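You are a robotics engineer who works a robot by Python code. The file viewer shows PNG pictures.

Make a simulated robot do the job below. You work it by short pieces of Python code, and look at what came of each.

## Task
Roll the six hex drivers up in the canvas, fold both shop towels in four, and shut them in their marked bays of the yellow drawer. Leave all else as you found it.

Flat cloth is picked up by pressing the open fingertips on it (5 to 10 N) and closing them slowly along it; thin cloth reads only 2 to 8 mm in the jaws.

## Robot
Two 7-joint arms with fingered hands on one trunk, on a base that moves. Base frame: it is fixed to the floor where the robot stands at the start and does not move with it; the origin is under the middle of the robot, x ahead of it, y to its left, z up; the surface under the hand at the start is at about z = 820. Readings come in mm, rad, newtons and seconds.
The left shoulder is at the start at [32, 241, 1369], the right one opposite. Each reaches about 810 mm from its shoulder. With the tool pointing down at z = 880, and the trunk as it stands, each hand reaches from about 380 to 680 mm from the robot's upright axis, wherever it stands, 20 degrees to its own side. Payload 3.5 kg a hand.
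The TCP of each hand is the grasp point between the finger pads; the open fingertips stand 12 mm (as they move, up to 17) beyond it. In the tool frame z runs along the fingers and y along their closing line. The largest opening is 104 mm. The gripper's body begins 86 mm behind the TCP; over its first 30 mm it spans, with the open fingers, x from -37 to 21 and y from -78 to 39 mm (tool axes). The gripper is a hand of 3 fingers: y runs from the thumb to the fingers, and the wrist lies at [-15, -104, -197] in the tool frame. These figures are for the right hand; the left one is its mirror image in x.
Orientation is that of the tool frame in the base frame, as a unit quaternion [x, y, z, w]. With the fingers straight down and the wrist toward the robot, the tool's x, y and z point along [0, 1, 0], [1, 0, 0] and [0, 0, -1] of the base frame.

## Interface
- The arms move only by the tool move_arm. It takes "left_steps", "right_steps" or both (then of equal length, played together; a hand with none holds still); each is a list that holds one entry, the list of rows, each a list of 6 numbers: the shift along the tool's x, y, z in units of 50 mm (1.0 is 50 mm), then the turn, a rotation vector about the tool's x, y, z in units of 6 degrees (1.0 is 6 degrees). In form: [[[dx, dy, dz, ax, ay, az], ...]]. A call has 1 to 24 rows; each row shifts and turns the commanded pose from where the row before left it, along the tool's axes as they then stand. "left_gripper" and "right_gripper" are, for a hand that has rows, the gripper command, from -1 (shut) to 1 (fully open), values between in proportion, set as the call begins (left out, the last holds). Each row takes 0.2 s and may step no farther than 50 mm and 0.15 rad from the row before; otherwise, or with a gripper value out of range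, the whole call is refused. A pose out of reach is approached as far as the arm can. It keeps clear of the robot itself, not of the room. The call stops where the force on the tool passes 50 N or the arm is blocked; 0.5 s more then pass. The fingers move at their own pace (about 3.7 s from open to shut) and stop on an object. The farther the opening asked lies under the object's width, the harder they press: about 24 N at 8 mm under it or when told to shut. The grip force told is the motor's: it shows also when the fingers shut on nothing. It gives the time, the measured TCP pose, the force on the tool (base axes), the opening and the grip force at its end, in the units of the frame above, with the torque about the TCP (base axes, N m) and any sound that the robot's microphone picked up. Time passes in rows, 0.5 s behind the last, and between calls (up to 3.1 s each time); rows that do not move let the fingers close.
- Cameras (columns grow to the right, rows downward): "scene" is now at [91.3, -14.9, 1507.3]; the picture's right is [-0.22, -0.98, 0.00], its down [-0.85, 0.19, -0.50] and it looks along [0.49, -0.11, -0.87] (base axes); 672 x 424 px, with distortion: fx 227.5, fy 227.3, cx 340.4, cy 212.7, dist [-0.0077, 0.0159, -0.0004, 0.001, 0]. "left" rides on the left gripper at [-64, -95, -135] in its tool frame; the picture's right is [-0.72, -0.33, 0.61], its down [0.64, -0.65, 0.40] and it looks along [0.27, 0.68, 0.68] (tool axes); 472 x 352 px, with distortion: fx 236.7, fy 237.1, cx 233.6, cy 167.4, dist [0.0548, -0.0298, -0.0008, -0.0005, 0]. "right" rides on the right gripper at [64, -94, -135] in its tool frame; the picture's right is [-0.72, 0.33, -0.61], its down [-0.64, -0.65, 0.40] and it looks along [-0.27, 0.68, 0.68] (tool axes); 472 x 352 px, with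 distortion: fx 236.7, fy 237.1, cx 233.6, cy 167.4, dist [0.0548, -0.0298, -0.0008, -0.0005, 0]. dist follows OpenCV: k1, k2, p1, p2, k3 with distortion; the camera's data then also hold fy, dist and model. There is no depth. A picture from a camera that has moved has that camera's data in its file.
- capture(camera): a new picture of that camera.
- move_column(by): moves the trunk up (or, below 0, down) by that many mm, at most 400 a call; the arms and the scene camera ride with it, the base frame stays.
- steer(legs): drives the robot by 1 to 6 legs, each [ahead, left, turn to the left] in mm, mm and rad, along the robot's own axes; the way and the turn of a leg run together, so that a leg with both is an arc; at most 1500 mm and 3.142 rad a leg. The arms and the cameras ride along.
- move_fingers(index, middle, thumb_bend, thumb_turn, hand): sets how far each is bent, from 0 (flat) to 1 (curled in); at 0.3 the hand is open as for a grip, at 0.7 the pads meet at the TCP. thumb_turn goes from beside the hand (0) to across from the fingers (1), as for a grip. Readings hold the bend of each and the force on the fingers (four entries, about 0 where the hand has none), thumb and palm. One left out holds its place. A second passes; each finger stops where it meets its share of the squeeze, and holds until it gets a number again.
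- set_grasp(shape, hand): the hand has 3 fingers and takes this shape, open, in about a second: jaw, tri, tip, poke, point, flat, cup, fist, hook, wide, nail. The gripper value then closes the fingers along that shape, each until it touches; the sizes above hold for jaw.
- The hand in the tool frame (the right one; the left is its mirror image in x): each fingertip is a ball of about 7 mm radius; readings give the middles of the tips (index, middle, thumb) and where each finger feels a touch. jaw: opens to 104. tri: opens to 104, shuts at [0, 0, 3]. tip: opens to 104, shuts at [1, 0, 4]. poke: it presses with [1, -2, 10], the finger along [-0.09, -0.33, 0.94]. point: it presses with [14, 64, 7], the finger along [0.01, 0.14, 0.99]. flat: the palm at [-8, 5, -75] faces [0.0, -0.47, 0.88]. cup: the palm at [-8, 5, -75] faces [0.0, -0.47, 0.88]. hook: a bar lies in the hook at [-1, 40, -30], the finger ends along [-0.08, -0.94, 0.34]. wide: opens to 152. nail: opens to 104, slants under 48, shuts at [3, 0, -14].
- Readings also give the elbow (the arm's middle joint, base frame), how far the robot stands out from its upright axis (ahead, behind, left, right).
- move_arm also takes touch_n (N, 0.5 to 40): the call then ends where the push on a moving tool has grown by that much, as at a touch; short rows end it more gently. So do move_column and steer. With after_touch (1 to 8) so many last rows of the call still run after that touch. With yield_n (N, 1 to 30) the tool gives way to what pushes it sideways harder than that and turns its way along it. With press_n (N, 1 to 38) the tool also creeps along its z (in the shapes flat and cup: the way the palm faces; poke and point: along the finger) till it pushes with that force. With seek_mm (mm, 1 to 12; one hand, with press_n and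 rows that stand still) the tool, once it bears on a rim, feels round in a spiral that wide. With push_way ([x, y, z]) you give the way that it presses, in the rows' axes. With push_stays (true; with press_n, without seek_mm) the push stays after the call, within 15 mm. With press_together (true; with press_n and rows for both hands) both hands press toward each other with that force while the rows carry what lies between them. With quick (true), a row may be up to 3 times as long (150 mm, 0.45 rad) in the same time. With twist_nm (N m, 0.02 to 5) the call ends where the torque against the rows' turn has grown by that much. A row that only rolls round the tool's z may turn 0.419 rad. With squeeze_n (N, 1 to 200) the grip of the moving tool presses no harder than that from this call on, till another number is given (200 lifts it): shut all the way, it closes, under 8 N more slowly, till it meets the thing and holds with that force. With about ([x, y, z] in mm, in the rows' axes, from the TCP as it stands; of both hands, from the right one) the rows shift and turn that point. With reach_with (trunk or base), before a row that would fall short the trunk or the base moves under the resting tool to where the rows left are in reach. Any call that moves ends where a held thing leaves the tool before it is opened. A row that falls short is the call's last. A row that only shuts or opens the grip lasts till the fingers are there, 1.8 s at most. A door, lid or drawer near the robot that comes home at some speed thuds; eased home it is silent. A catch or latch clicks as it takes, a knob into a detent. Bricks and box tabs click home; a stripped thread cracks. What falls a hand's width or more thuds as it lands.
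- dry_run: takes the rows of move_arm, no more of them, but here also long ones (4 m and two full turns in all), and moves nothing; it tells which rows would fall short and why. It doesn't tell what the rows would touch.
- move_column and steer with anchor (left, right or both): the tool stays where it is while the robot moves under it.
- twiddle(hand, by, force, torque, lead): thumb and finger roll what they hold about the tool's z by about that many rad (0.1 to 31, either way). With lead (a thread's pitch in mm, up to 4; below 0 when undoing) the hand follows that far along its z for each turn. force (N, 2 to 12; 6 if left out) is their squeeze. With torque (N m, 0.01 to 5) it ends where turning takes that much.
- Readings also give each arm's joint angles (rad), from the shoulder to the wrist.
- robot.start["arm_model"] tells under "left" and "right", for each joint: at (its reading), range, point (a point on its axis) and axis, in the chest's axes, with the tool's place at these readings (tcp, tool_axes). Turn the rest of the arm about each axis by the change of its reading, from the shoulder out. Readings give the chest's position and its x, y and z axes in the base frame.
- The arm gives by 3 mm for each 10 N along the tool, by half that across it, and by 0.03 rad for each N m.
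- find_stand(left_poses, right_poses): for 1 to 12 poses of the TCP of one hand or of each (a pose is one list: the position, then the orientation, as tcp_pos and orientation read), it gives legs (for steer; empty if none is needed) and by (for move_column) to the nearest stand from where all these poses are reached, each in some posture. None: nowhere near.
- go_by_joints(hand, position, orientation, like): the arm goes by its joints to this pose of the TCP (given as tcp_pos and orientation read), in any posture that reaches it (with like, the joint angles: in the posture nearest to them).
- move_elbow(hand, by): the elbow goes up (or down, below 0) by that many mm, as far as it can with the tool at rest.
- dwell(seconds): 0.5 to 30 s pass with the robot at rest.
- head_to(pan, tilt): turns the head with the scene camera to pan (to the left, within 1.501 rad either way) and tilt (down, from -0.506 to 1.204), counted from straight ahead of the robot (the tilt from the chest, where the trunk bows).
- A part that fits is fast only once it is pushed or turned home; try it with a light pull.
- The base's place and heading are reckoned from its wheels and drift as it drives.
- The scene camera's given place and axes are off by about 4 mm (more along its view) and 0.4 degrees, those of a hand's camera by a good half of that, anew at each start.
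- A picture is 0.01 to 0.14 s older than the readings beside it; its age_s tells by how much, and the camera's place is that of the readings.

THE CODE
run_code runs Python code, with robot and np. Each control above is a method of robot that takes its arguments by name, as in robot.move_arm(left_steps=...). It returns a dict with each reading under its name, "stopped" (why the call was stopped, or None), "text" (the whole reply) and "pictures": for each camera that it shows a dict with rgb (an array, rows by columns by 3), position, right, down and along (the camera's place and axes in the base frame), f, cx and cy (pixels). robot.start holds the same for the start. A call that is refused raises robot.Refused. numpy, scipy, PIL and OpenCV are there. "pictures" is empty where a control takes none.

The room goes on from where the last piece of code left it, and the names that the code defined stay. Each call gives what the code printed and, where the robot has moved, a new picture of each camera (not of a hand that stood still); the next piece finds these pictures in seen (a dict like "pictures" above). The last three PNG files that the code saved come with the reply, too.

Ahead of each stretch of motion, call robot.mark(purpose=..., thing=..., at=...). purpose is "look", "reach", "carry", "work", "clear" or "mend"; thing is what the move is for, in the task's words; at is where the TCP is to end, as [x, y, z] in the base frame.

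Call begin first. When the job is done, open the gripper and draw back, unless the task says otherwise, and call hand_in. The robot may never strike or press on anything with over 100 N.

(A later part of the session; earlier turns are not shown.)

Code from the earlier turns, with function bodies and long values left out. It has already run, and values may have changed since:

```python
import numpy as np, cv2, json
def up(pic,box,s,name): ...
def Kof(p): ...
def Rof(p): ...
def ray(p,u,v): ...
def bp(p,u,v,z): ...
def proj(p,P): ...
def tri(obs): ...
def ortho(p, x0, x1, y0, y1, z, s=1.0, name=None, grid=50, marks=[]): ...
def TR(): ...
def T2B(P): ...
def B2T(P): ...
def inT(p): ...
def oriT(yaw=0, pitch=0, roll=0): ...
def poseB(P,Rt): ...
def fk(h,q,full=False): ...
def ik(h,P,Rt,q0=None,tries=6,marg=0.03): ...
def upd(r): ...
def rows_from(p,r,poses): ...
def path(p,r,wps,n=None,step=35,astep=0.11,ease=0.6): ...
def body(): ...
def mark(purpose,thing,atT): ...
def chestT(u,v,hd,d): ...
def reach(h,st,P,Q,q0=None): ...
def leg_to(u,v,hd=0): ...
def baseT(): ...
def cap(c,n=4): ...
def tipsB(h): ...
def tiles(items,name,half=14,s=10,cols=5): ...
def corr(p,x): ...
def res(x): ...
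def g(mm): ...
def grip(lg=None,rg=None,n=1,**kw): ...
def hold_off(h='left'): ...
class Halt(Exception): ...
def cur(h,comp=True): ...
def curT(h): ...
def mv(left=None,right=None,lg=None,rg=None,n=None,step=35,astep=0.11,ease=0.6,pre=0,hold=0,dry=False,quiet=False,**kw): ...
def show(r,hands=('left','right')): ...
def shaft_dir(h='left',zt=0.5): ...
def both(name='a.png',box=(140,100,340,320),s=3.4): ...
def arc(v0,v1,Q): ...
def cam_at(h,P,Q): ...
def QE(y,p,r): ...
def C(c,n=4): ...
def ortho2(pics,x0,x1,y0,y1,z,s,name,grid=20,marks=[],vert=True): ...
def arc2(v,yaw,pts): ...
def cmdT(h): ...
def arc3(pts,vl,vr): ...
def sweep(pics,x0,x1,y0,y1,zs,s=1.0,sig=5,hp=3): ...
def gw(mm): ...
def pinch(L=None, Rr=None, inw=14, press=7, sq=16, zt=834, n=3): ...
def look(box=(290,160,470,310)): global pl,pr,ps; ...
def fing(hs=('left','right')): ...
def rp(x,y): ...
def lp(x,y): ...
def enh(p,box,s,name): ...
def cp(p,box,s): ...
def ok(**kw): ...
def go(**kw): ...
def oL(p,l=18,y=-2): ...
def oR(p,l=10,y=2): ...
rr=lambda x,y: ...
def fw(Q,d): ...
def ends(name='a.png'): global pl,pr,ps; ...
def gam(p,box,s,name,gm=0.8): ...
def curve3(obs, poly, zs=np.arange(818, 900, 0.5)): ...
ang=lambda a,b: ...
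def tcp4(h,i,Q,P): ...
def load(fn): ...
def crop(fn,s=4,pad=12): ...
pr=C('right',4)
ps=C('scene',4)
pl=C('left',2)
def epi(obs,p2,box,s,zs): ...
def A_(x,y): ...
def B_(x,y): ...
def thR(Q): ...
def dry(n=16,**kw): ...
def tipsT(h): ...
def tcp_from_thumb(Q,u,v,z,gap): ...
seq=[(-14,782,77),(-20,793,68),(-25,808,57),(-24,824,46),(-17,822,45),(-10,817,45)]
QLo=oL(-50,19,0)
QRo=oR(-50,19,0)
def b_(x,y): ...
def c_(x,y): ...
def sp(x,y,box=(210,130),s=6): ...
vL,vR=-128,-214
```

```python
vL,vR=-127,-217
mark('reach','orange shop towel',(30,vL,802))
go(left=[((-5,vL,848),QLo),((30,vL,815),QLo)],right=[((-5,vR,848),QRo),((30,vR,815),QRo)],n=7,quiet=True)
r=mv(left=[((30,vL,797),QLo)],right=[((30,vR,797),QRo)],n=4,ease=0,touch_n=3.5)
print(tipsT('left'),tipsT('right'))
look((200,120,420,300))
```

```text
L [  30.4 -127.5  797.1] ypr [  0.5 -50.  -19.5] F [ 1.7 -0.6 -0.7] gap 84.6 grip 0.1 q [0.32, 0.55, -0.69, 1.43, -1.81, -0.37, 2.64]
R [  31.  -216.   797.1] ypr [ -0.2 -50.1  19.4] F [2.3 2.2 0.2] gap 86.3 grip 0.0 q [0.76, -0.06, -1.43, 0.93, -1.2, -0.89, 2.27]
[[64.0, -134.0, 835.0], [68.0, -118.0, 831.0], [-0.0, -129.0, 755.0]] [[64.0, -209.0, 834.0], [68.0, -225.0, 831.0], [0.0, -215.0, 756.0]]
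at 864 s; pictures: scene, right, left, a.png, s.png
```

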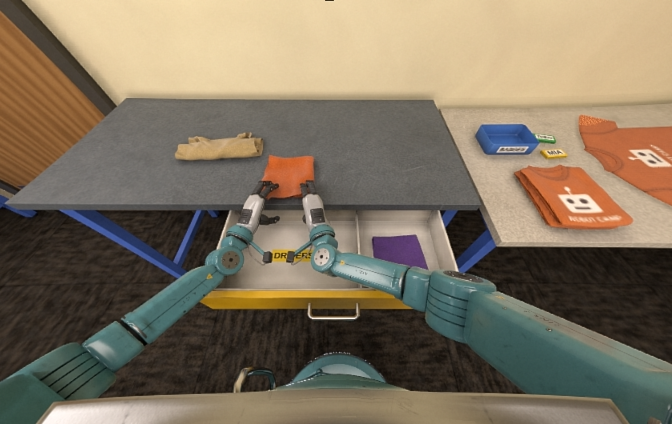

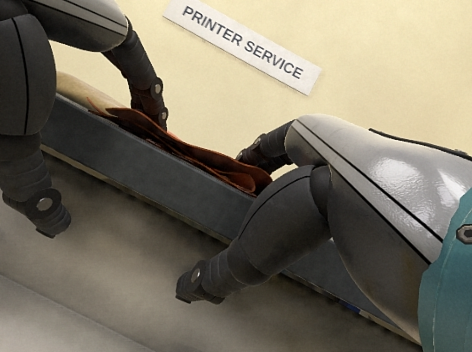

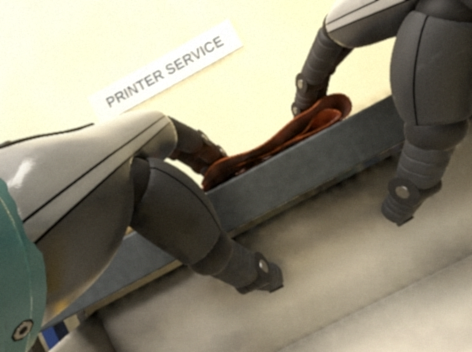

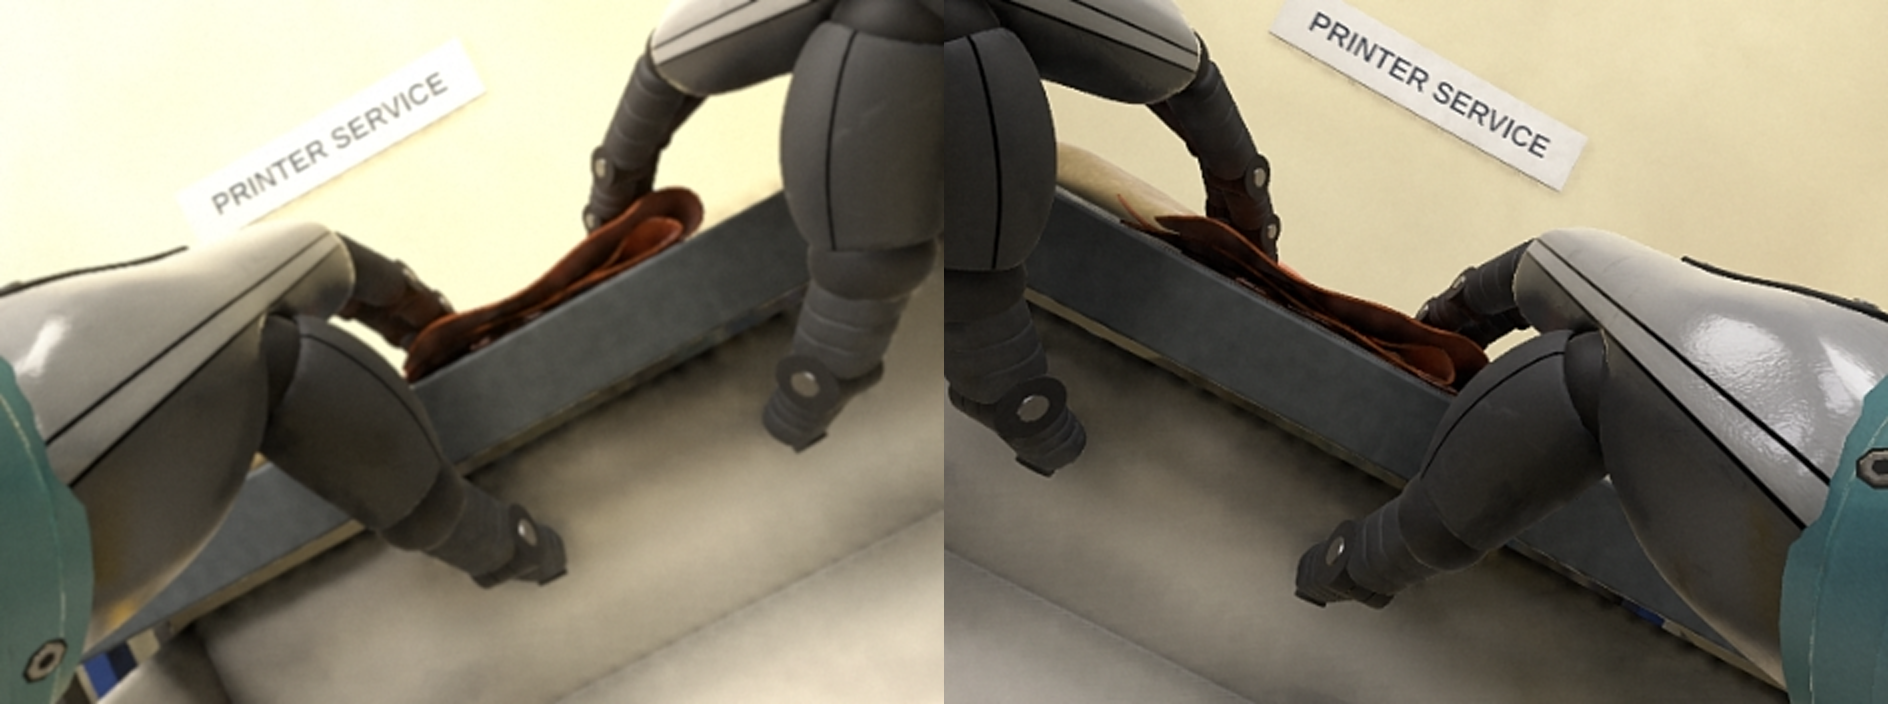

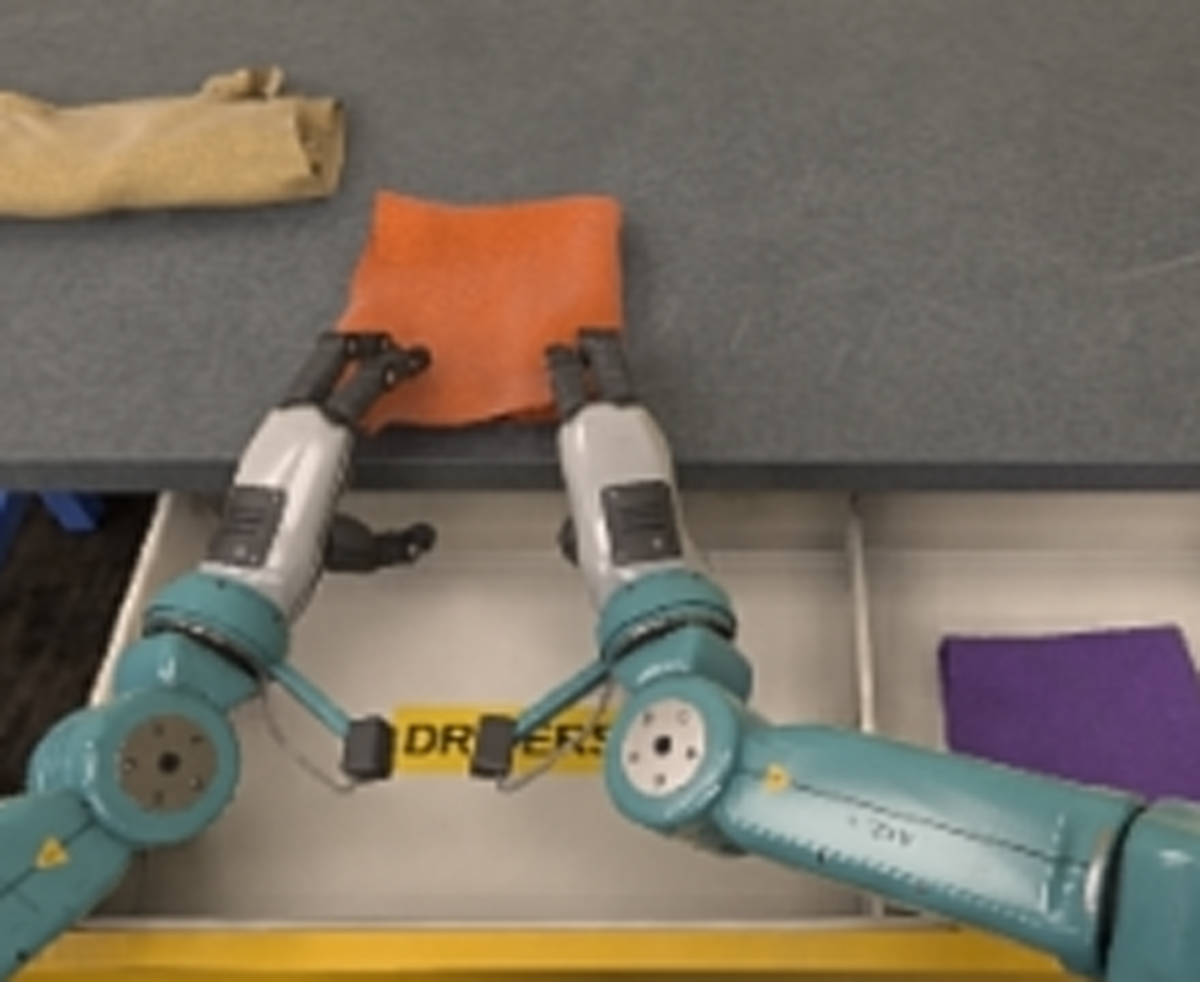

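```python
mark('work','orange shop towel',(-20,vL,794))
pw=[0,-0.77,0.64]
r=mv(left=[((-20,vL,797),QLo)],right=[((-20,vR,797),QRo)],n=8,pre=4,press_n=4,push_way=pw)
print(tipsT('left'),tipsT('right'))
look((200,120,420,300))
```

```text
L [ -19.  -127.8  795.1] ypr [  0.3 -50.6 -19.3] F [ 4.5 -0.3  4.9] gap 83.6 grip 0.2 q [0.17, 0.6, -0.67, 1.58, -1.78, -0.43, 2.56]
R [ -19.4 -215.4  793.2] ypr [  0.5 -50.5  18.6] F [3.1 1.5 5. ] gap 85.3 grip 0.0 q [0.66, 0.0, -1.44, 1.13, -1.22, -0.98, 2.15]
[[14.0, -135.0, 832.0], [18.0, -118.0, 829.0], [-49.0, -129.0, 753.0]] [[14.0, -208.0, 829.0], [18.0, -225.0, 828.0], [-50.0, -215.0, 752.0]]
at 867 s; pictures: scene, right, left, a.png, s.png
```

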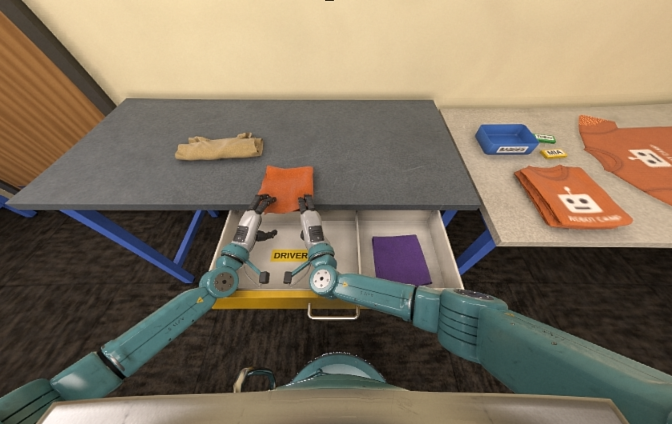

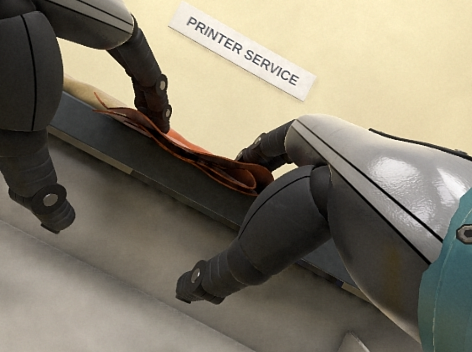

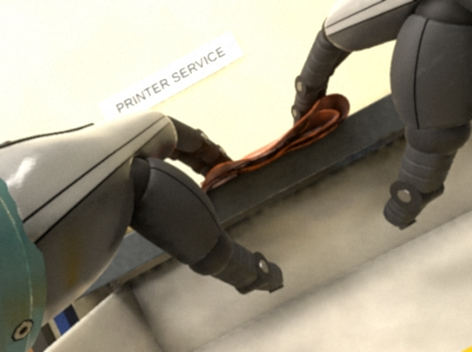

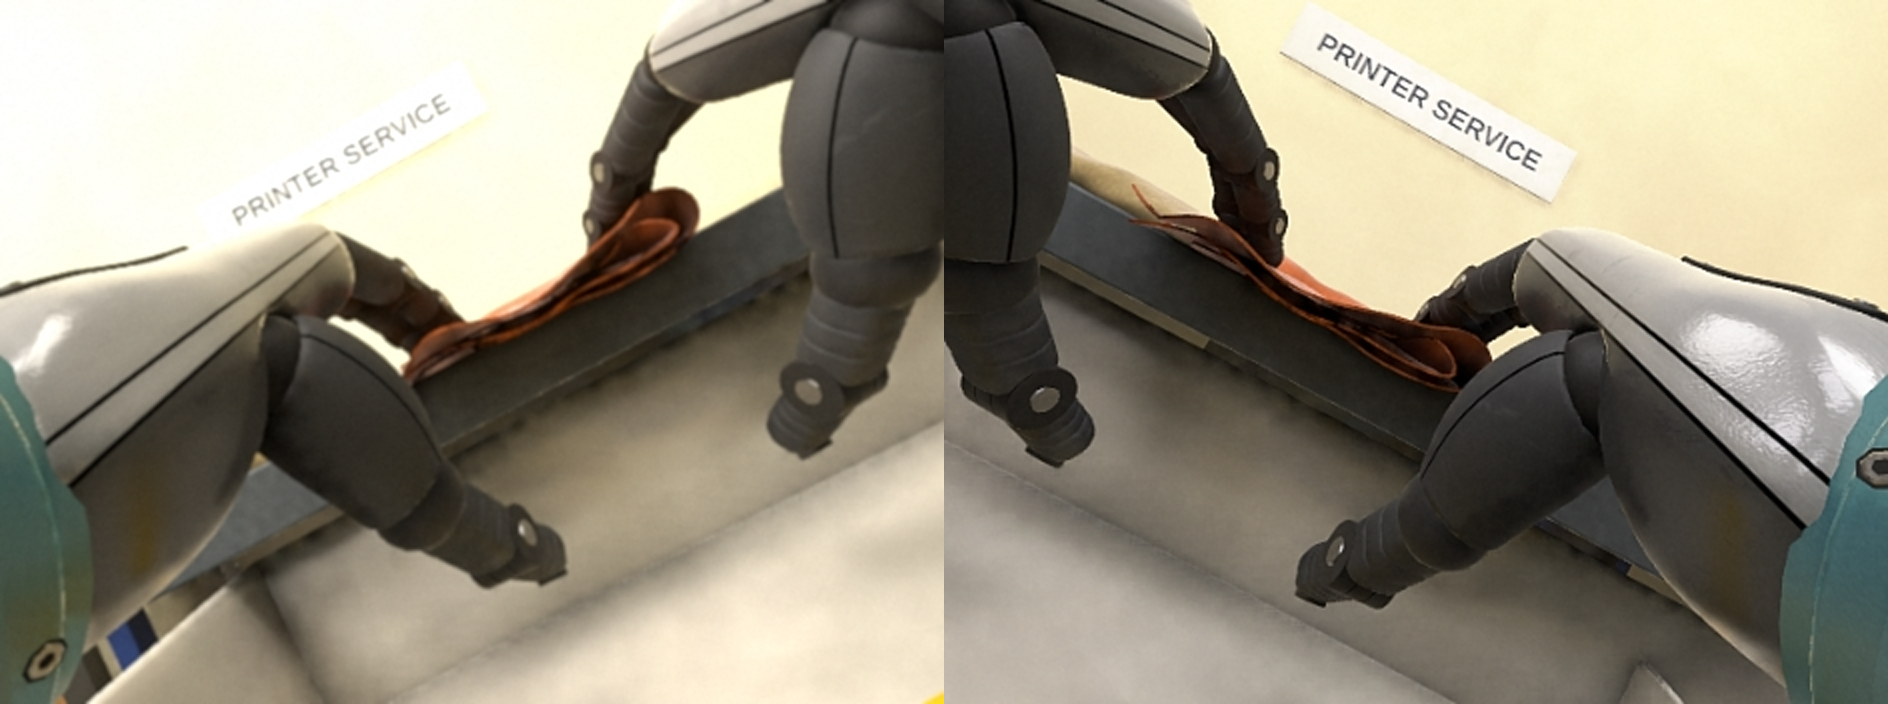

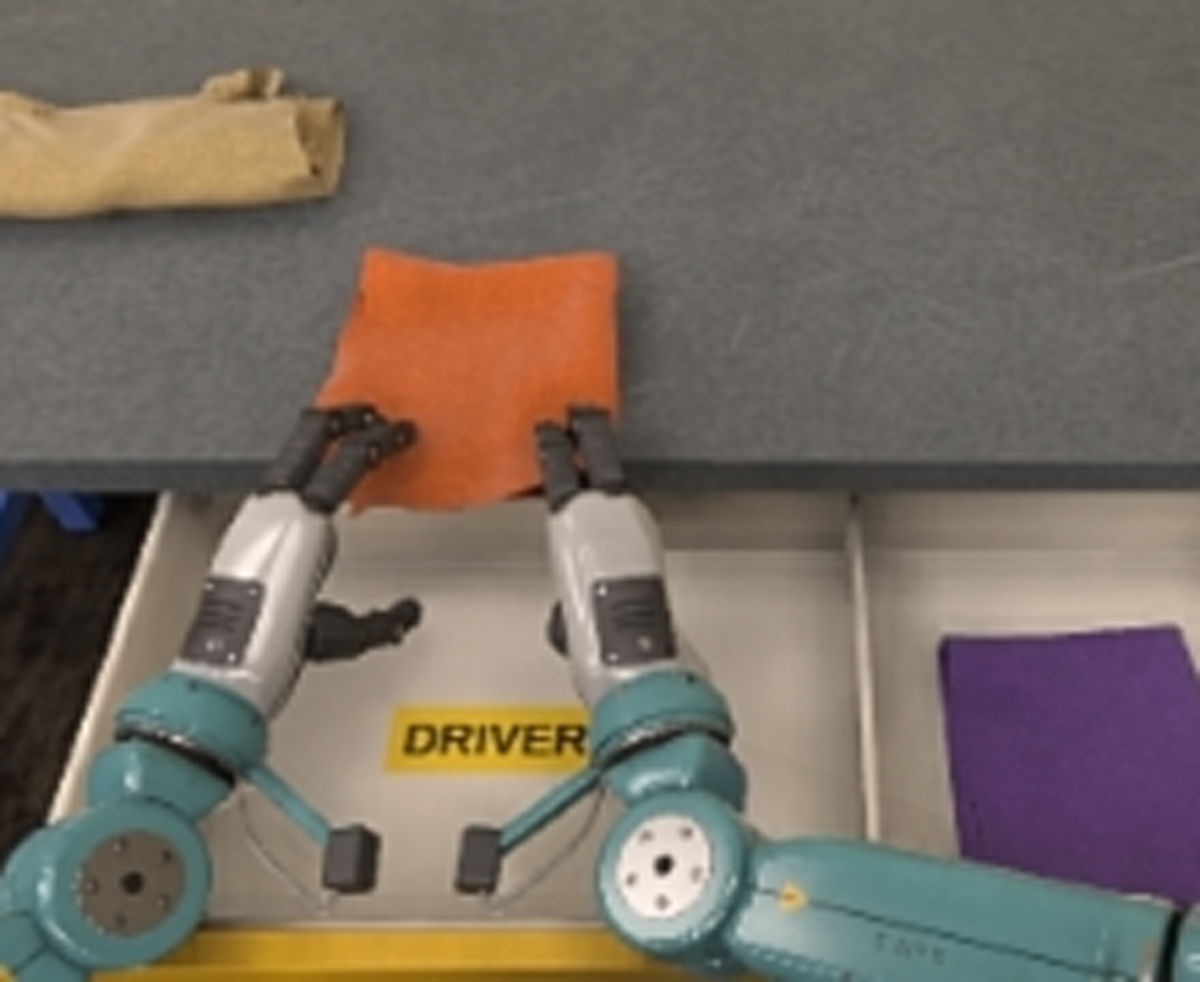

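```python
gam(pl,(190,80,370,200),6,'b.png',0.6)
gam(pr,(80,80,290,210),5,'c.png',0.6)
ortho2([ps],-80,200,-300,-20,825,3,'o.png')
```

```text
at 867 s; pictures: b.png, c.png, o.png
```

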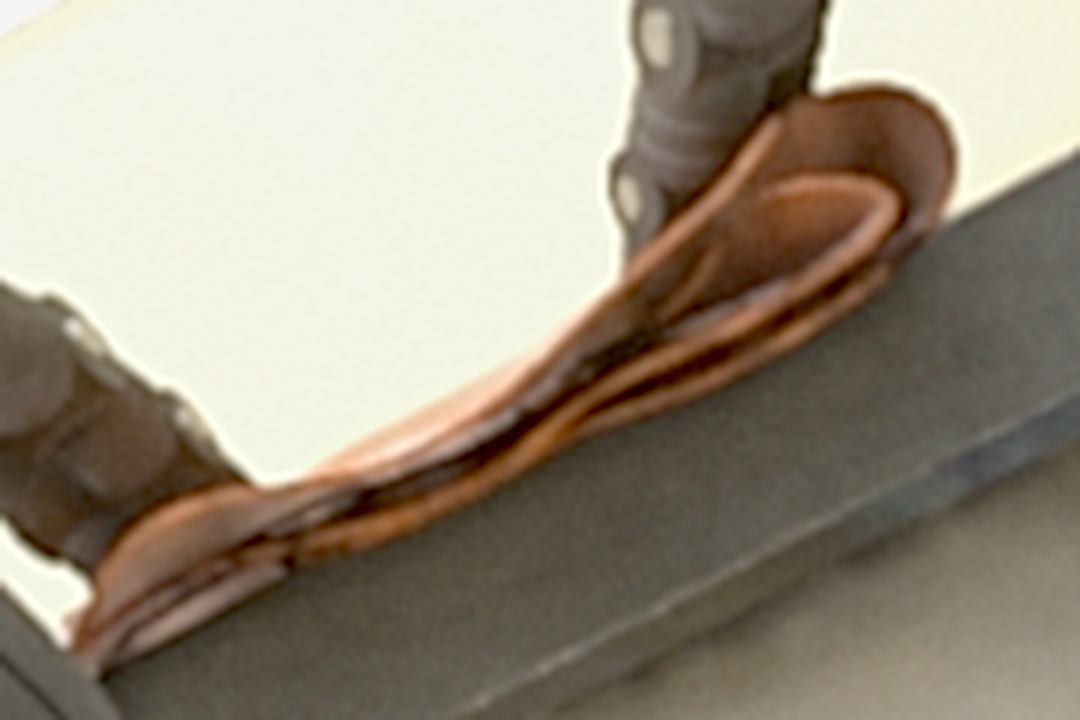

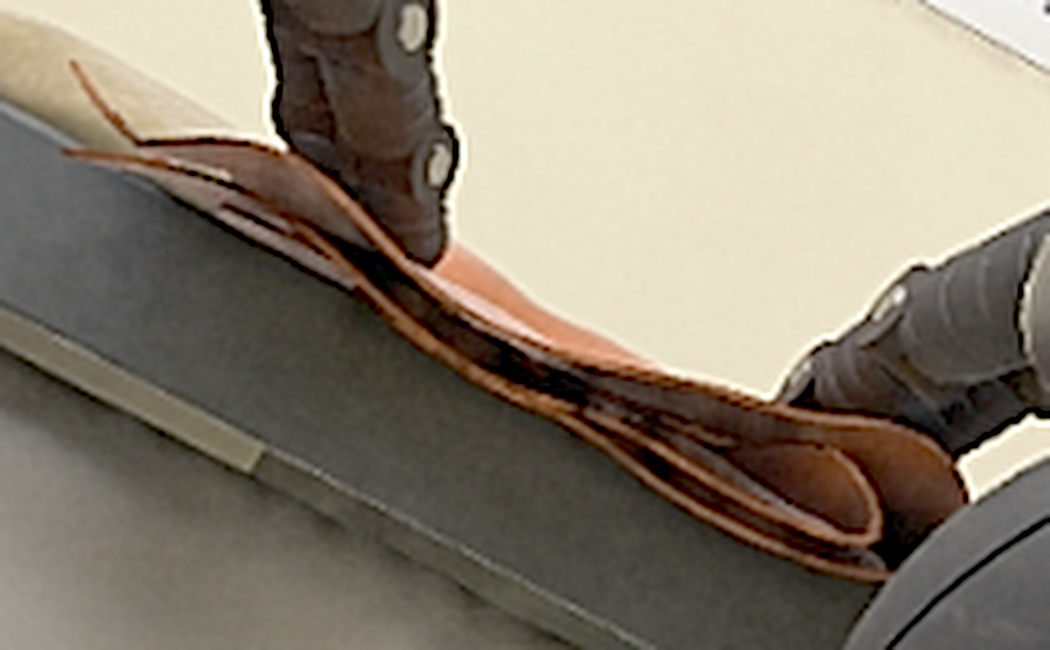

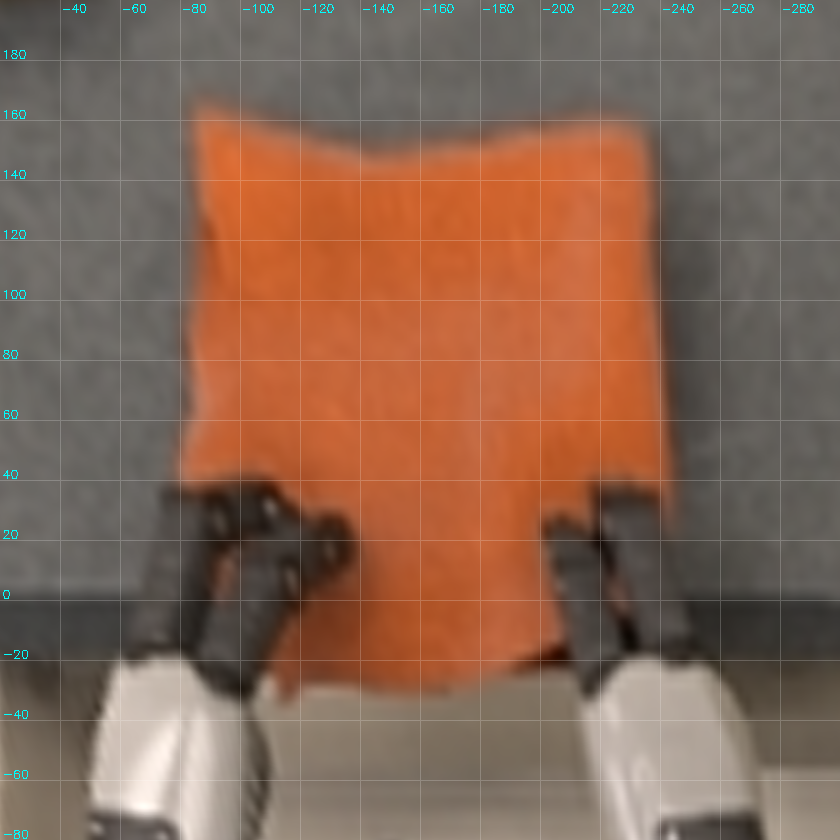

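```python
b=lambda x,y:(pl,190+x/6,80+y/6); c=lambda x,y:(pr,80+x/5,80+y/5)
print('cams',B2T(pl['position']).round(),B2T(pr['position']).round())
def onu(o,u):
    p=o[0]; a=np.array(bp(p,o[1],o[2],700.)); c0=B2T(p['position']); d=ray(*o)
    return d
print(ray(*b(290,565)))
for nm,o in [('junction',[b(290,565),c(350,285)]),('bottom corner?',[b(105,665),c(222,205)]),('layer2 corner',[b(75,650),c(62,152)]),('inner loop',[b(900,205),c(880,520)]),('outer loop',[b(955,160),c(968,500)]),('cross',[b(575,430),c(575,415)])]:
    print(nm,tri(o))
```

```text
cams [-662. -352.  813.] [-638. -400.  817.]
[1. 0. 0.]
junction (array([ -19.3, -140.6,  818.6]), [[-0.2, -0.4], [-0.2, 0.4]])
bottom corner? (array([  -0.2, -110.6,  819.7]), [[-0.6, -1.0], [-0.5, 1.0]])
layer2 corner (array([ -59.9, -119.6,  818. ]), [[1.8, 2.4], [1.1, -2.9]])
inner loop (array([ -24.4, -225.3,  823.7]), [[-1.4, -2.6], [-1.4, 2.6]])
outer loop (array([ -24.7, -234.3,  828.9]), [[-2.5, -7.7], [-4.8, 6.3]])
cross (array([ -23.9, -179. ,  817.1]), [[-0.6, -1.0], [-0.5, 1.1]])
at 867 s; pictures: none, as the robot has not moved
```

```python
zl,zr=curT('left')[0][2],curT('right')[0][2]
print(cmdT('left')[0],cmdT('right')[0])
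cl,cr=cmdT('left')[0],cmdT('right')[0]
mv(left=[(cl+[-8,0,0],QLo)],right=[(cr+[-8,0,0],QRo)],n=2,quiet=True)
vL,vR=-132,-220
mark('reach','orange shop towel',tcp_from_thumb(QLo,-9,vL,812,45))
go(left=[((-24,-128,816),QLo),((17,vL,820),QLo)],right=[((-24,-216,816),QRo),((17,vR,820),QRo)],n=6,quiet=True)
seq=[(-12,792,75),(-11,803,60),(-9,812,45)]
r=mv(left=[(tcp_from_thumb(QLo,u,vL,z,g),QLo) for u,z,g in seq],right=[(tcp_from_thumb(QRo,u,vR,z,g),QRo) for u,z,g in seq],lg=gw(45),rg=gw(45),n=6)
print(tipsT('left'),tipsT('right'))
look((200,120,420,300))
```

```text
-19.753046932154653 -19.88712825622179
Traceback (most recent call last):
  File "code307", line 4, in <module>
    mv(left=[(cl+[-8,0,0],QLo)],right=[(cr+[-8,0,0],QRo)],n=2,quiet=True)
    ~~^^^^^^^^^^^^^^^^^^^^^^^^^^^^^^^^^^^^^^^^^^^^^^^^^^^^^^^^^^^^^^^^^^^
  File "code24", line 11, in mv
    a=np.array(rows[h]); assert np.linalg.norm(a[:,:3],axis=1).max()<=1.0 and np.linalg.norm(a[:,3:],axis=1).max()<=1.43,(h,np.linalg.norm(a[:,:3],axis=1).max(),np.linalg.norm(a[:,3:],axis=1).max())
                                ^^^^^^^^^^^^^^^^^^^^^^^^^^^^^^^^^^^^^^^^^^^^^^^^^^^^^^^^^^^^^^^^^^^^^^^^^^^^^^^^^^^^^^^^
AssertionError: ('left', np.float64(8.213339504014485), np.float64(0.054763869651809155))
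at 867 s; pictures: none, as the robot has not moved
```

```python
cl,cr=np.array(cmdT('left')),np.array(cmdT('right')); print(cl,cr)
assert cl.shape==(3,) and abs(cl[2]-793)<6 and abs(cr[2]-793)<6
mv(left=[(cl+[-8,0,0],QLo)],right=[(cr+[-8,0,0],QRo)],n=2,quiet=True)
vL,vR=-132,-220
mark('reach','orange shop towel',tcp_from_thumb(QLo,-9,vL,812,45))
go(left=[((-24,-128,816),QLo),((17,vL,820),QLo)],right=[((-24,-216,816),QRo),((17,vR,820),QRo)],n=6,quiet=True)
seq=[(-12,792,75),(-11,803,60),(-9,812,45)]
r=mv(left=[(tcp_from_thumb(QLo,u,vL,z,g),QLo) for u,z,g in seq],right=[(tcp_from_thumb(QRo,u,vR,z,g),QRo) for u,z,g in seq],lg=gw(45),rg=gw(45),n=6)
print(tipsT('left'),tipsT('right'))
look((200,120,420,300))
```

```text
[ -19.8 -127.7  794.4] [ -19.9 -215.6  792.4]
L [   9.5 -131.3  835.6] ypr [  0.2 -50.2 -18.9] F [ 2.4 -0.2 -2.7] gap 44.1 grip 0.0 q [0.19, 0.55, -0.53, 1.67, -1.48, -0.28, 2.2]
R [   9.5 -220.1  835.1] ypr [ -0.1 -50.   19.2] F [1.9 1.9 0.2] gap 41.4 grip 0.1 q [0.72, 0.04, -1.36, 1.25, -1.09, -0.94, 2.0]
  > stopped in row 6 (right hand): the held thing left the tool; the commanded pose is now the measured one
Traceback (most recent call last):
  File "code308", line 8, in <module>
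    r=mv(left=[(tcp_from_thumb(QLo,u,vL,z,g),QLo) for u,z,g in seq],right=[(tcp_from_thumb(QRo,u,vR,z,g),QRo) for u,z,g in seq],lg=gw(45),rg=gw(45),n=6)
  File "code24", line 23, in mv
    if r['stopped'] and not('touch_n' in kw and 'as was asked' in r['stopped']): raise Halt(r['stopped'])
                                                                                 ^^^^^^^^^^^^^^^^^^^^^^^^
Halt: stopped in row 6 (right hand): the held thing left the tool; the commanded pose is now the measured one
at 871 s; pictures: scene, right, left
```

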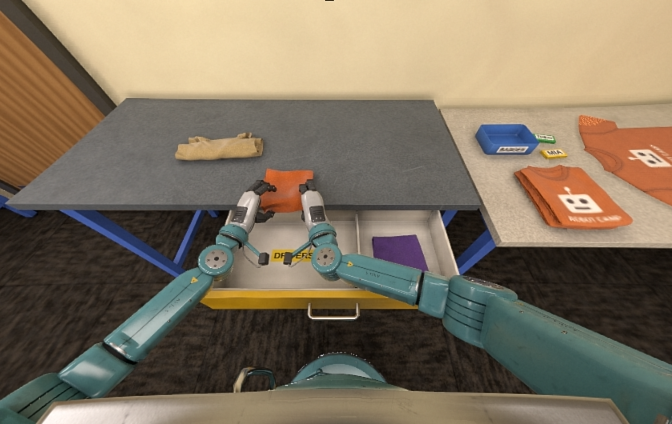

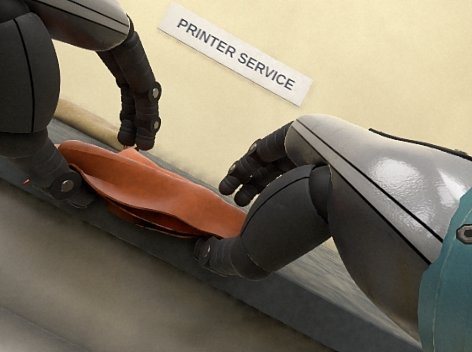

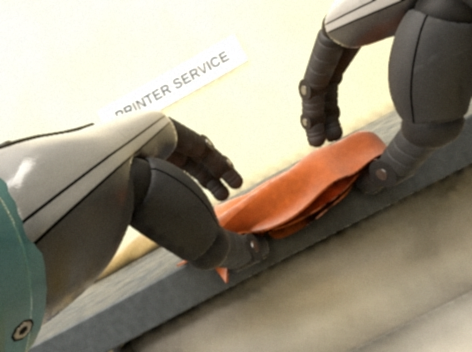

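```python
print(tipsT('left'),tipsT('right'))
look((200,120,420,300))
gam(pl,(170,100,420,300),4.5,'b.png',0.6)
gam(pr,(10,110,290,290),4.2,'c.png',0.6)
```

```text
[[29.0, -138.0, 857.0], [33.0, -122.0, 853.0], [-8.0, -133.0, 811.0]] [[27.0, -213.0, 854.0], [32.0, -230.0, 852.0], [-5.0, -219.0, 815.0]]
at 871 s; pictures: s.png, b.png, c.png
```

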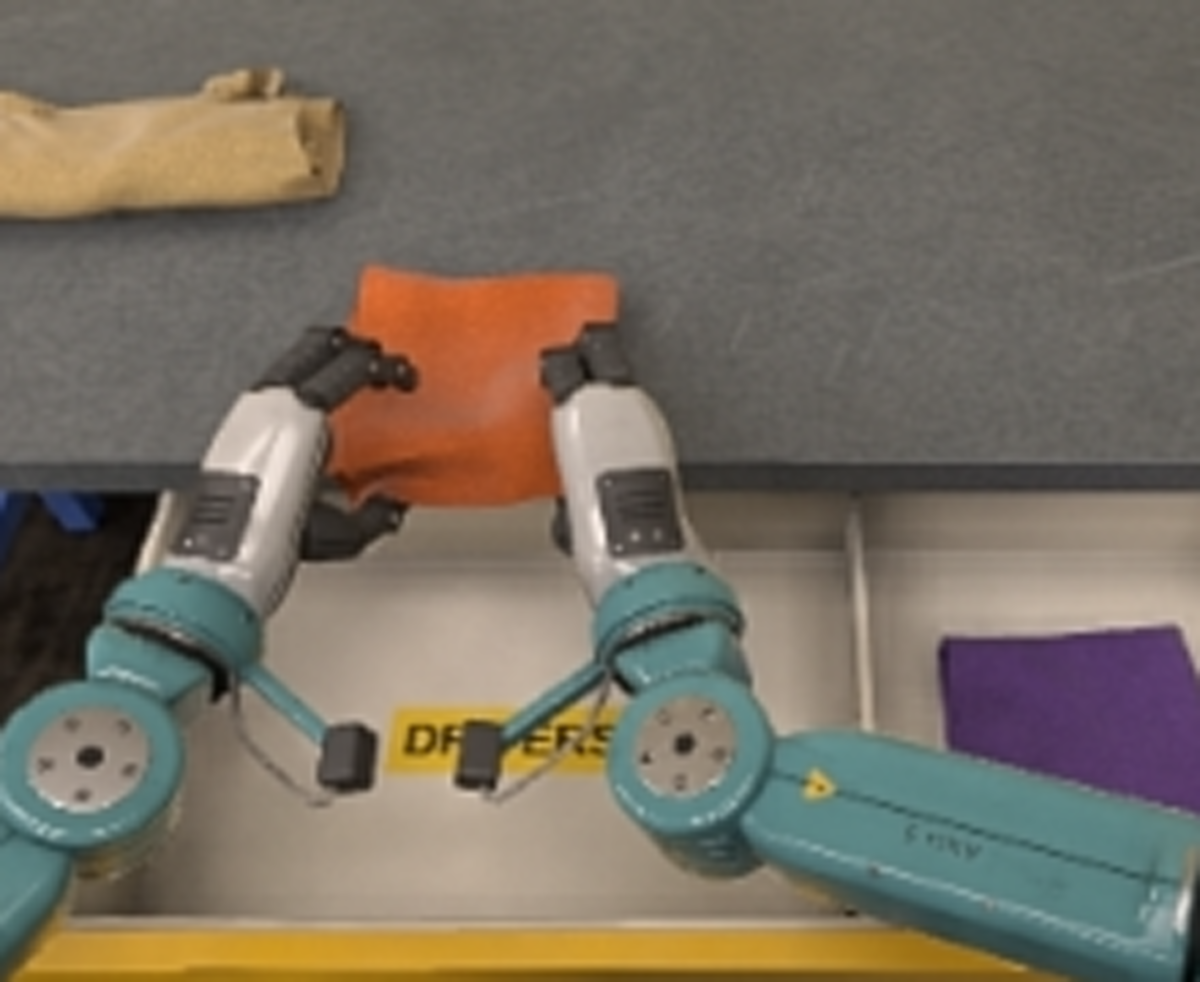

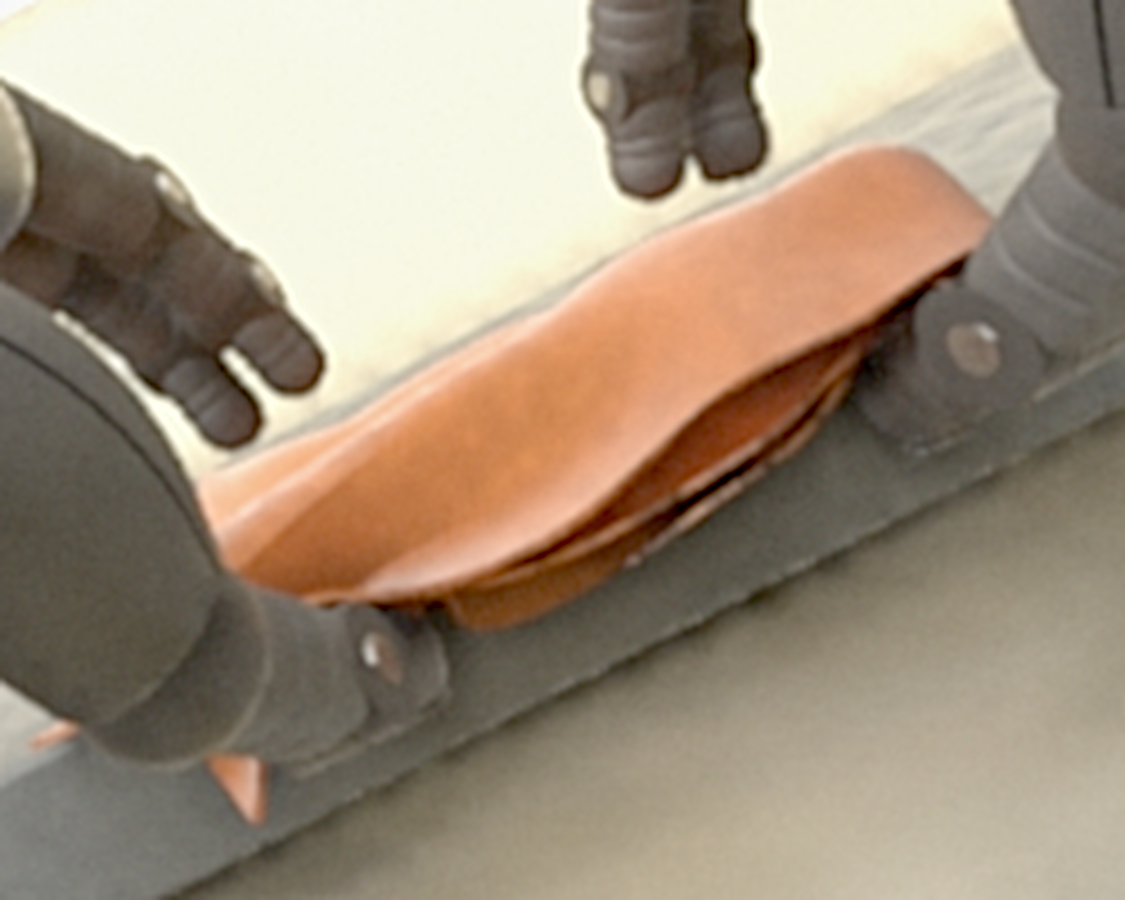

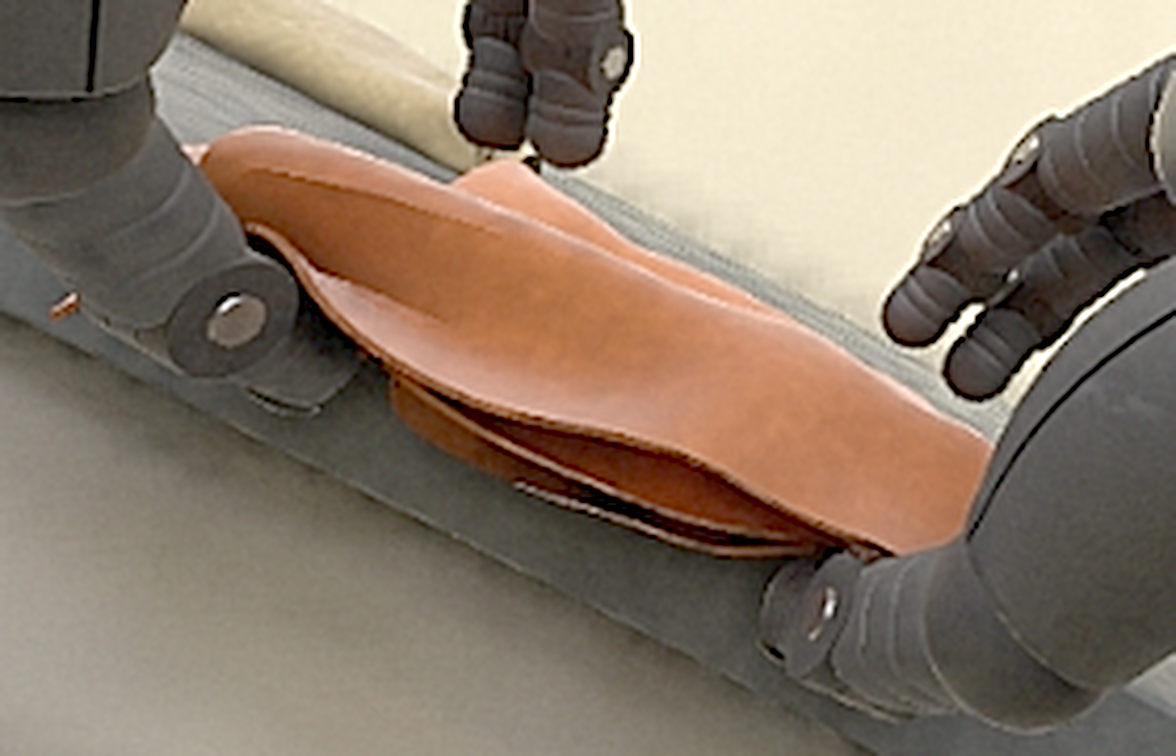

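```python
mark('reach','orange shop towel',tcp_from_thumb(QLo,-6,vL,818,3))
r=mv(left=[(tcp_from_thumb(QLo,-6,vL,818,3),QLo)],right=[(tcp_from_thumb(QRo,-6,vR,818,3),QRo)],lg=-1,rg=-1,n=8,hold=2,ease=0,squeeze_n=14)
print(tipsT('left'),tipsT('right'))
look((200,120,420,300))
gam(pl,(170,100,420,300),4.5,'b.png',0.6)
gam(pr,(10,110,290,290),4.2,'c.png',0.6)
```

```text
L [  -0.9 -131.8  828.4] ypr [ -0.  -50.3 -19.1] F [ 3.1 -0.8  2.6] gap 0.0 grip 13.6 q [0.17, 0.56, -0.55, 1.66, -1.58, -0.3, 2.31]
R [  -1.3 -219.4  828.6] ypr [ -0.1 -50.3  19.1] F [2.2 2.1 4.5] gap 0.0 grip 14.0 q [0.7, 0.04, -1.38, 1.25, -1.12, -0.95, 2.02]
[[6.0, -140.0, 832.0], [11.0, -123.0, 829.0], [-5.0, -135.0, 819.0]] [[6.0, -213.0, 832.0], [9.0, -229.0, 828.0], [-5.0, -218.0, 819.0]]
at 874 s; pictures: scene, right, left, s.png, b.png, c.png
```

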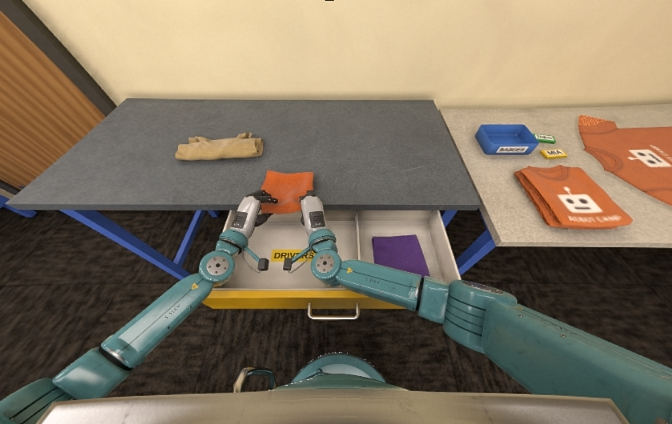

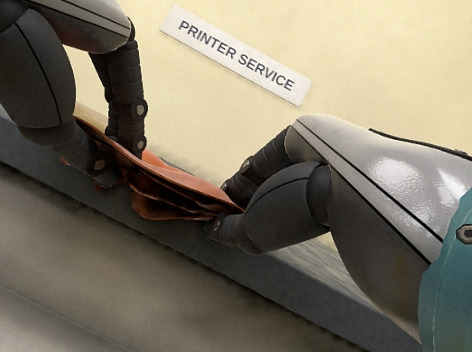

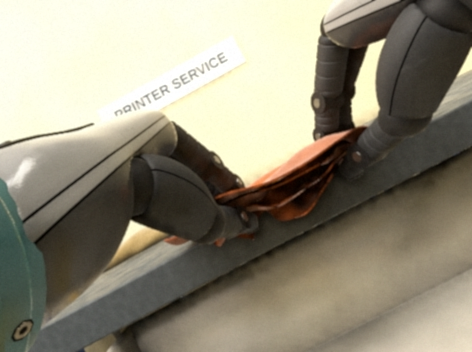

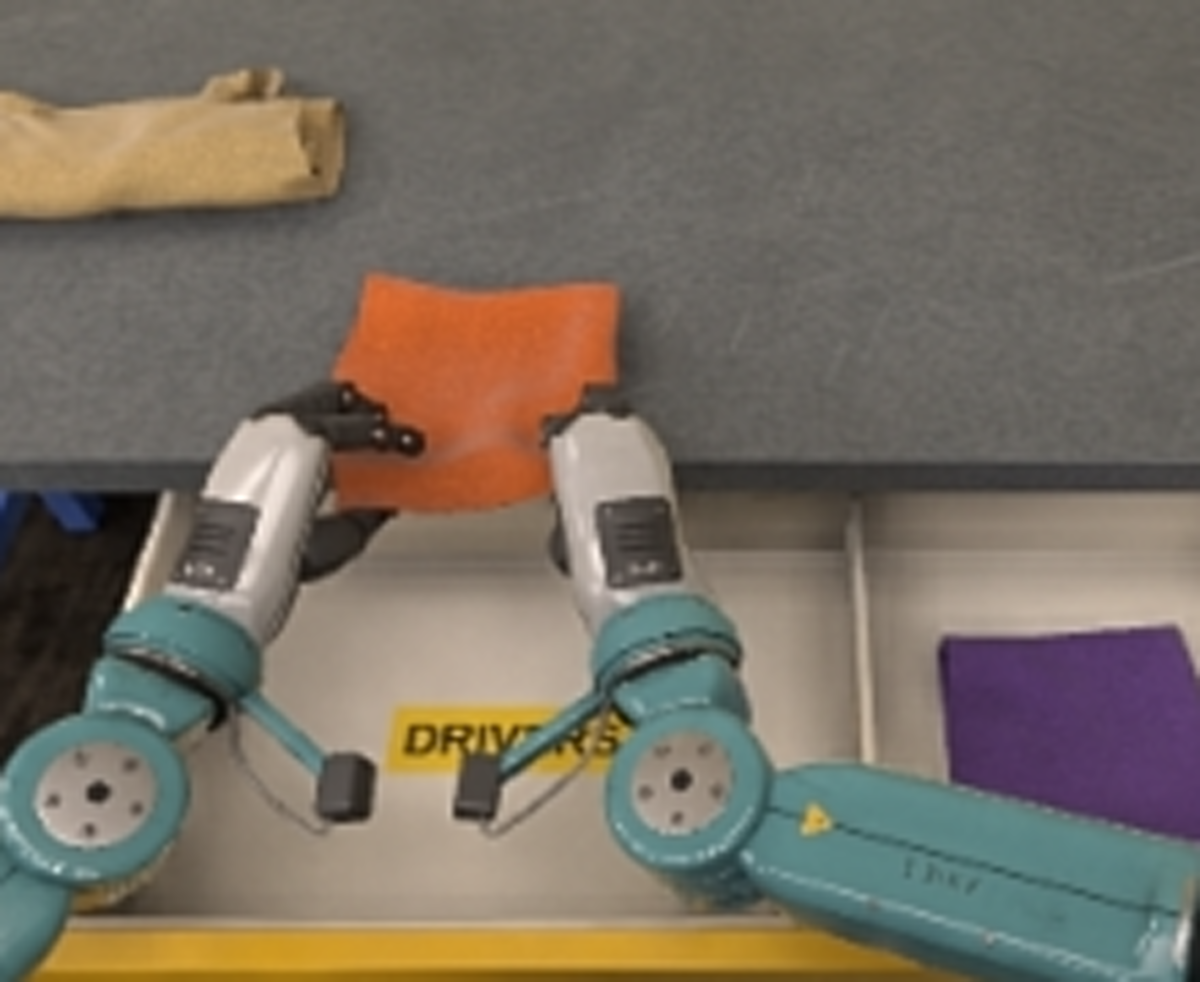

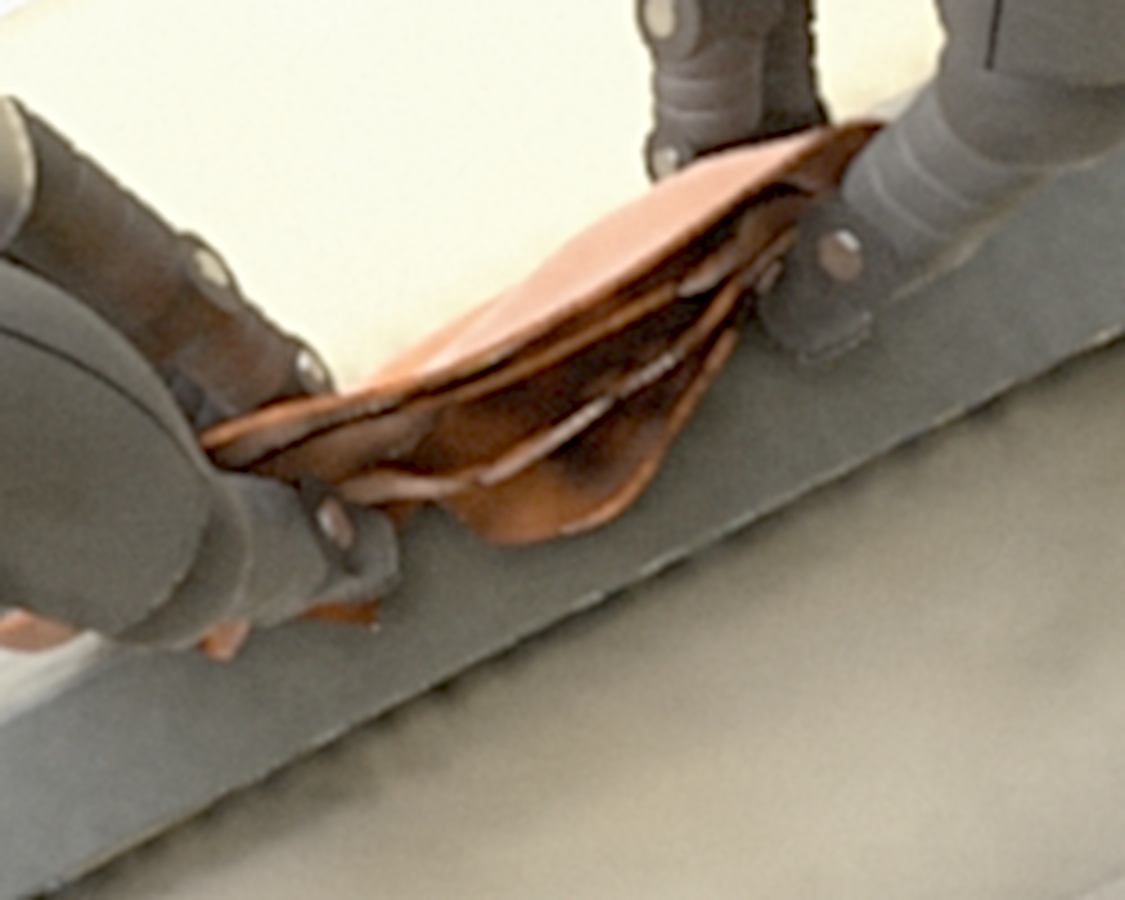

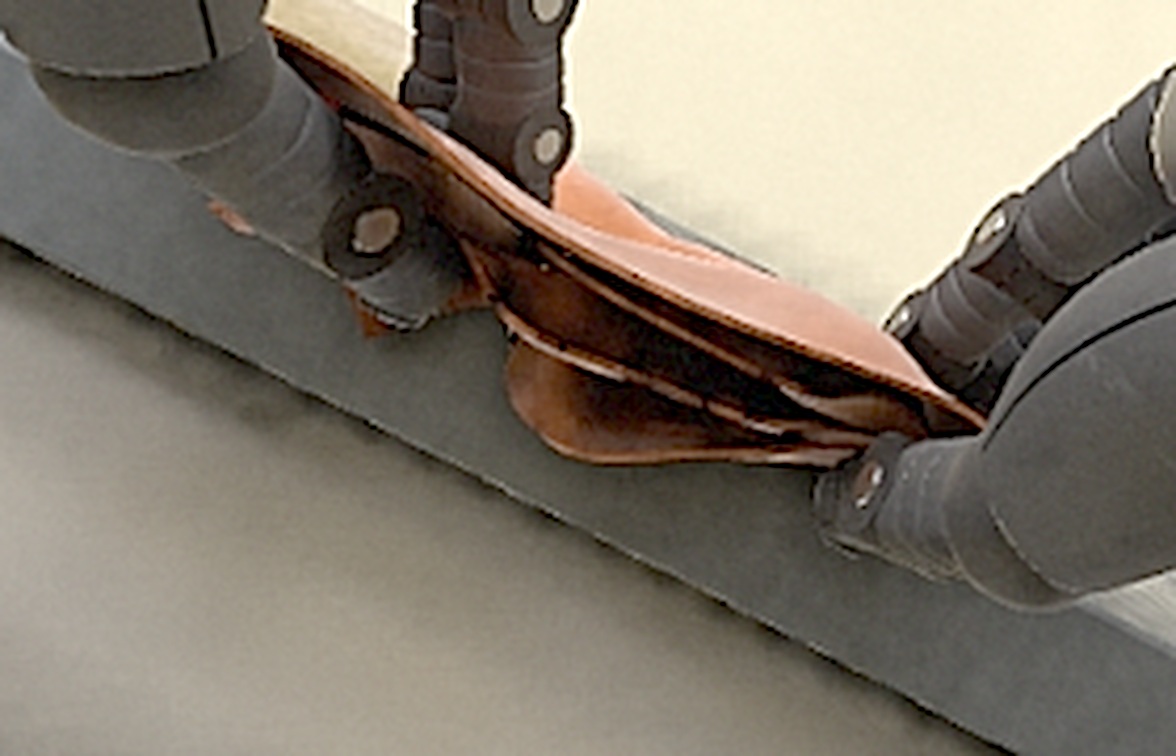

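```python
dv=-346
mark('carry','orange shop towel',(-12,vL+dv,846))
r=go(left=[((-5,vL-15,844),QLo),((-8,vL+dv*0.5,850),QLo),((-12,vL+dv,846),QLo)],right=[((-5,vR-15,844),QRo),((-8,vR+dv*0.5,850),QRo),((-12,vR+dv,846),QRo)],n=18)
look((300,130,520,320))
```

```text
L [ -10.  -477.7  842.4] ypr [  0.3 -49.6 -19.3] F [ 1.6 -0.9 -2.3] gap 0.0 grip 14.2 q [0.61, -0.18, -1.21, 1.1, -1.25, -0.88, 1.92]
R [ -11.7 -565.3  845.3] ypr [  0.  -50.   18.9] F [2.3 2.8 0.3] gap 0.0 grip 14.0 q [0.59, 1.01, -1.25, 1.73, -1.36, -0.72, 2.59]
at 879 s; pictures: scene, right, left, a.png, s.png
```

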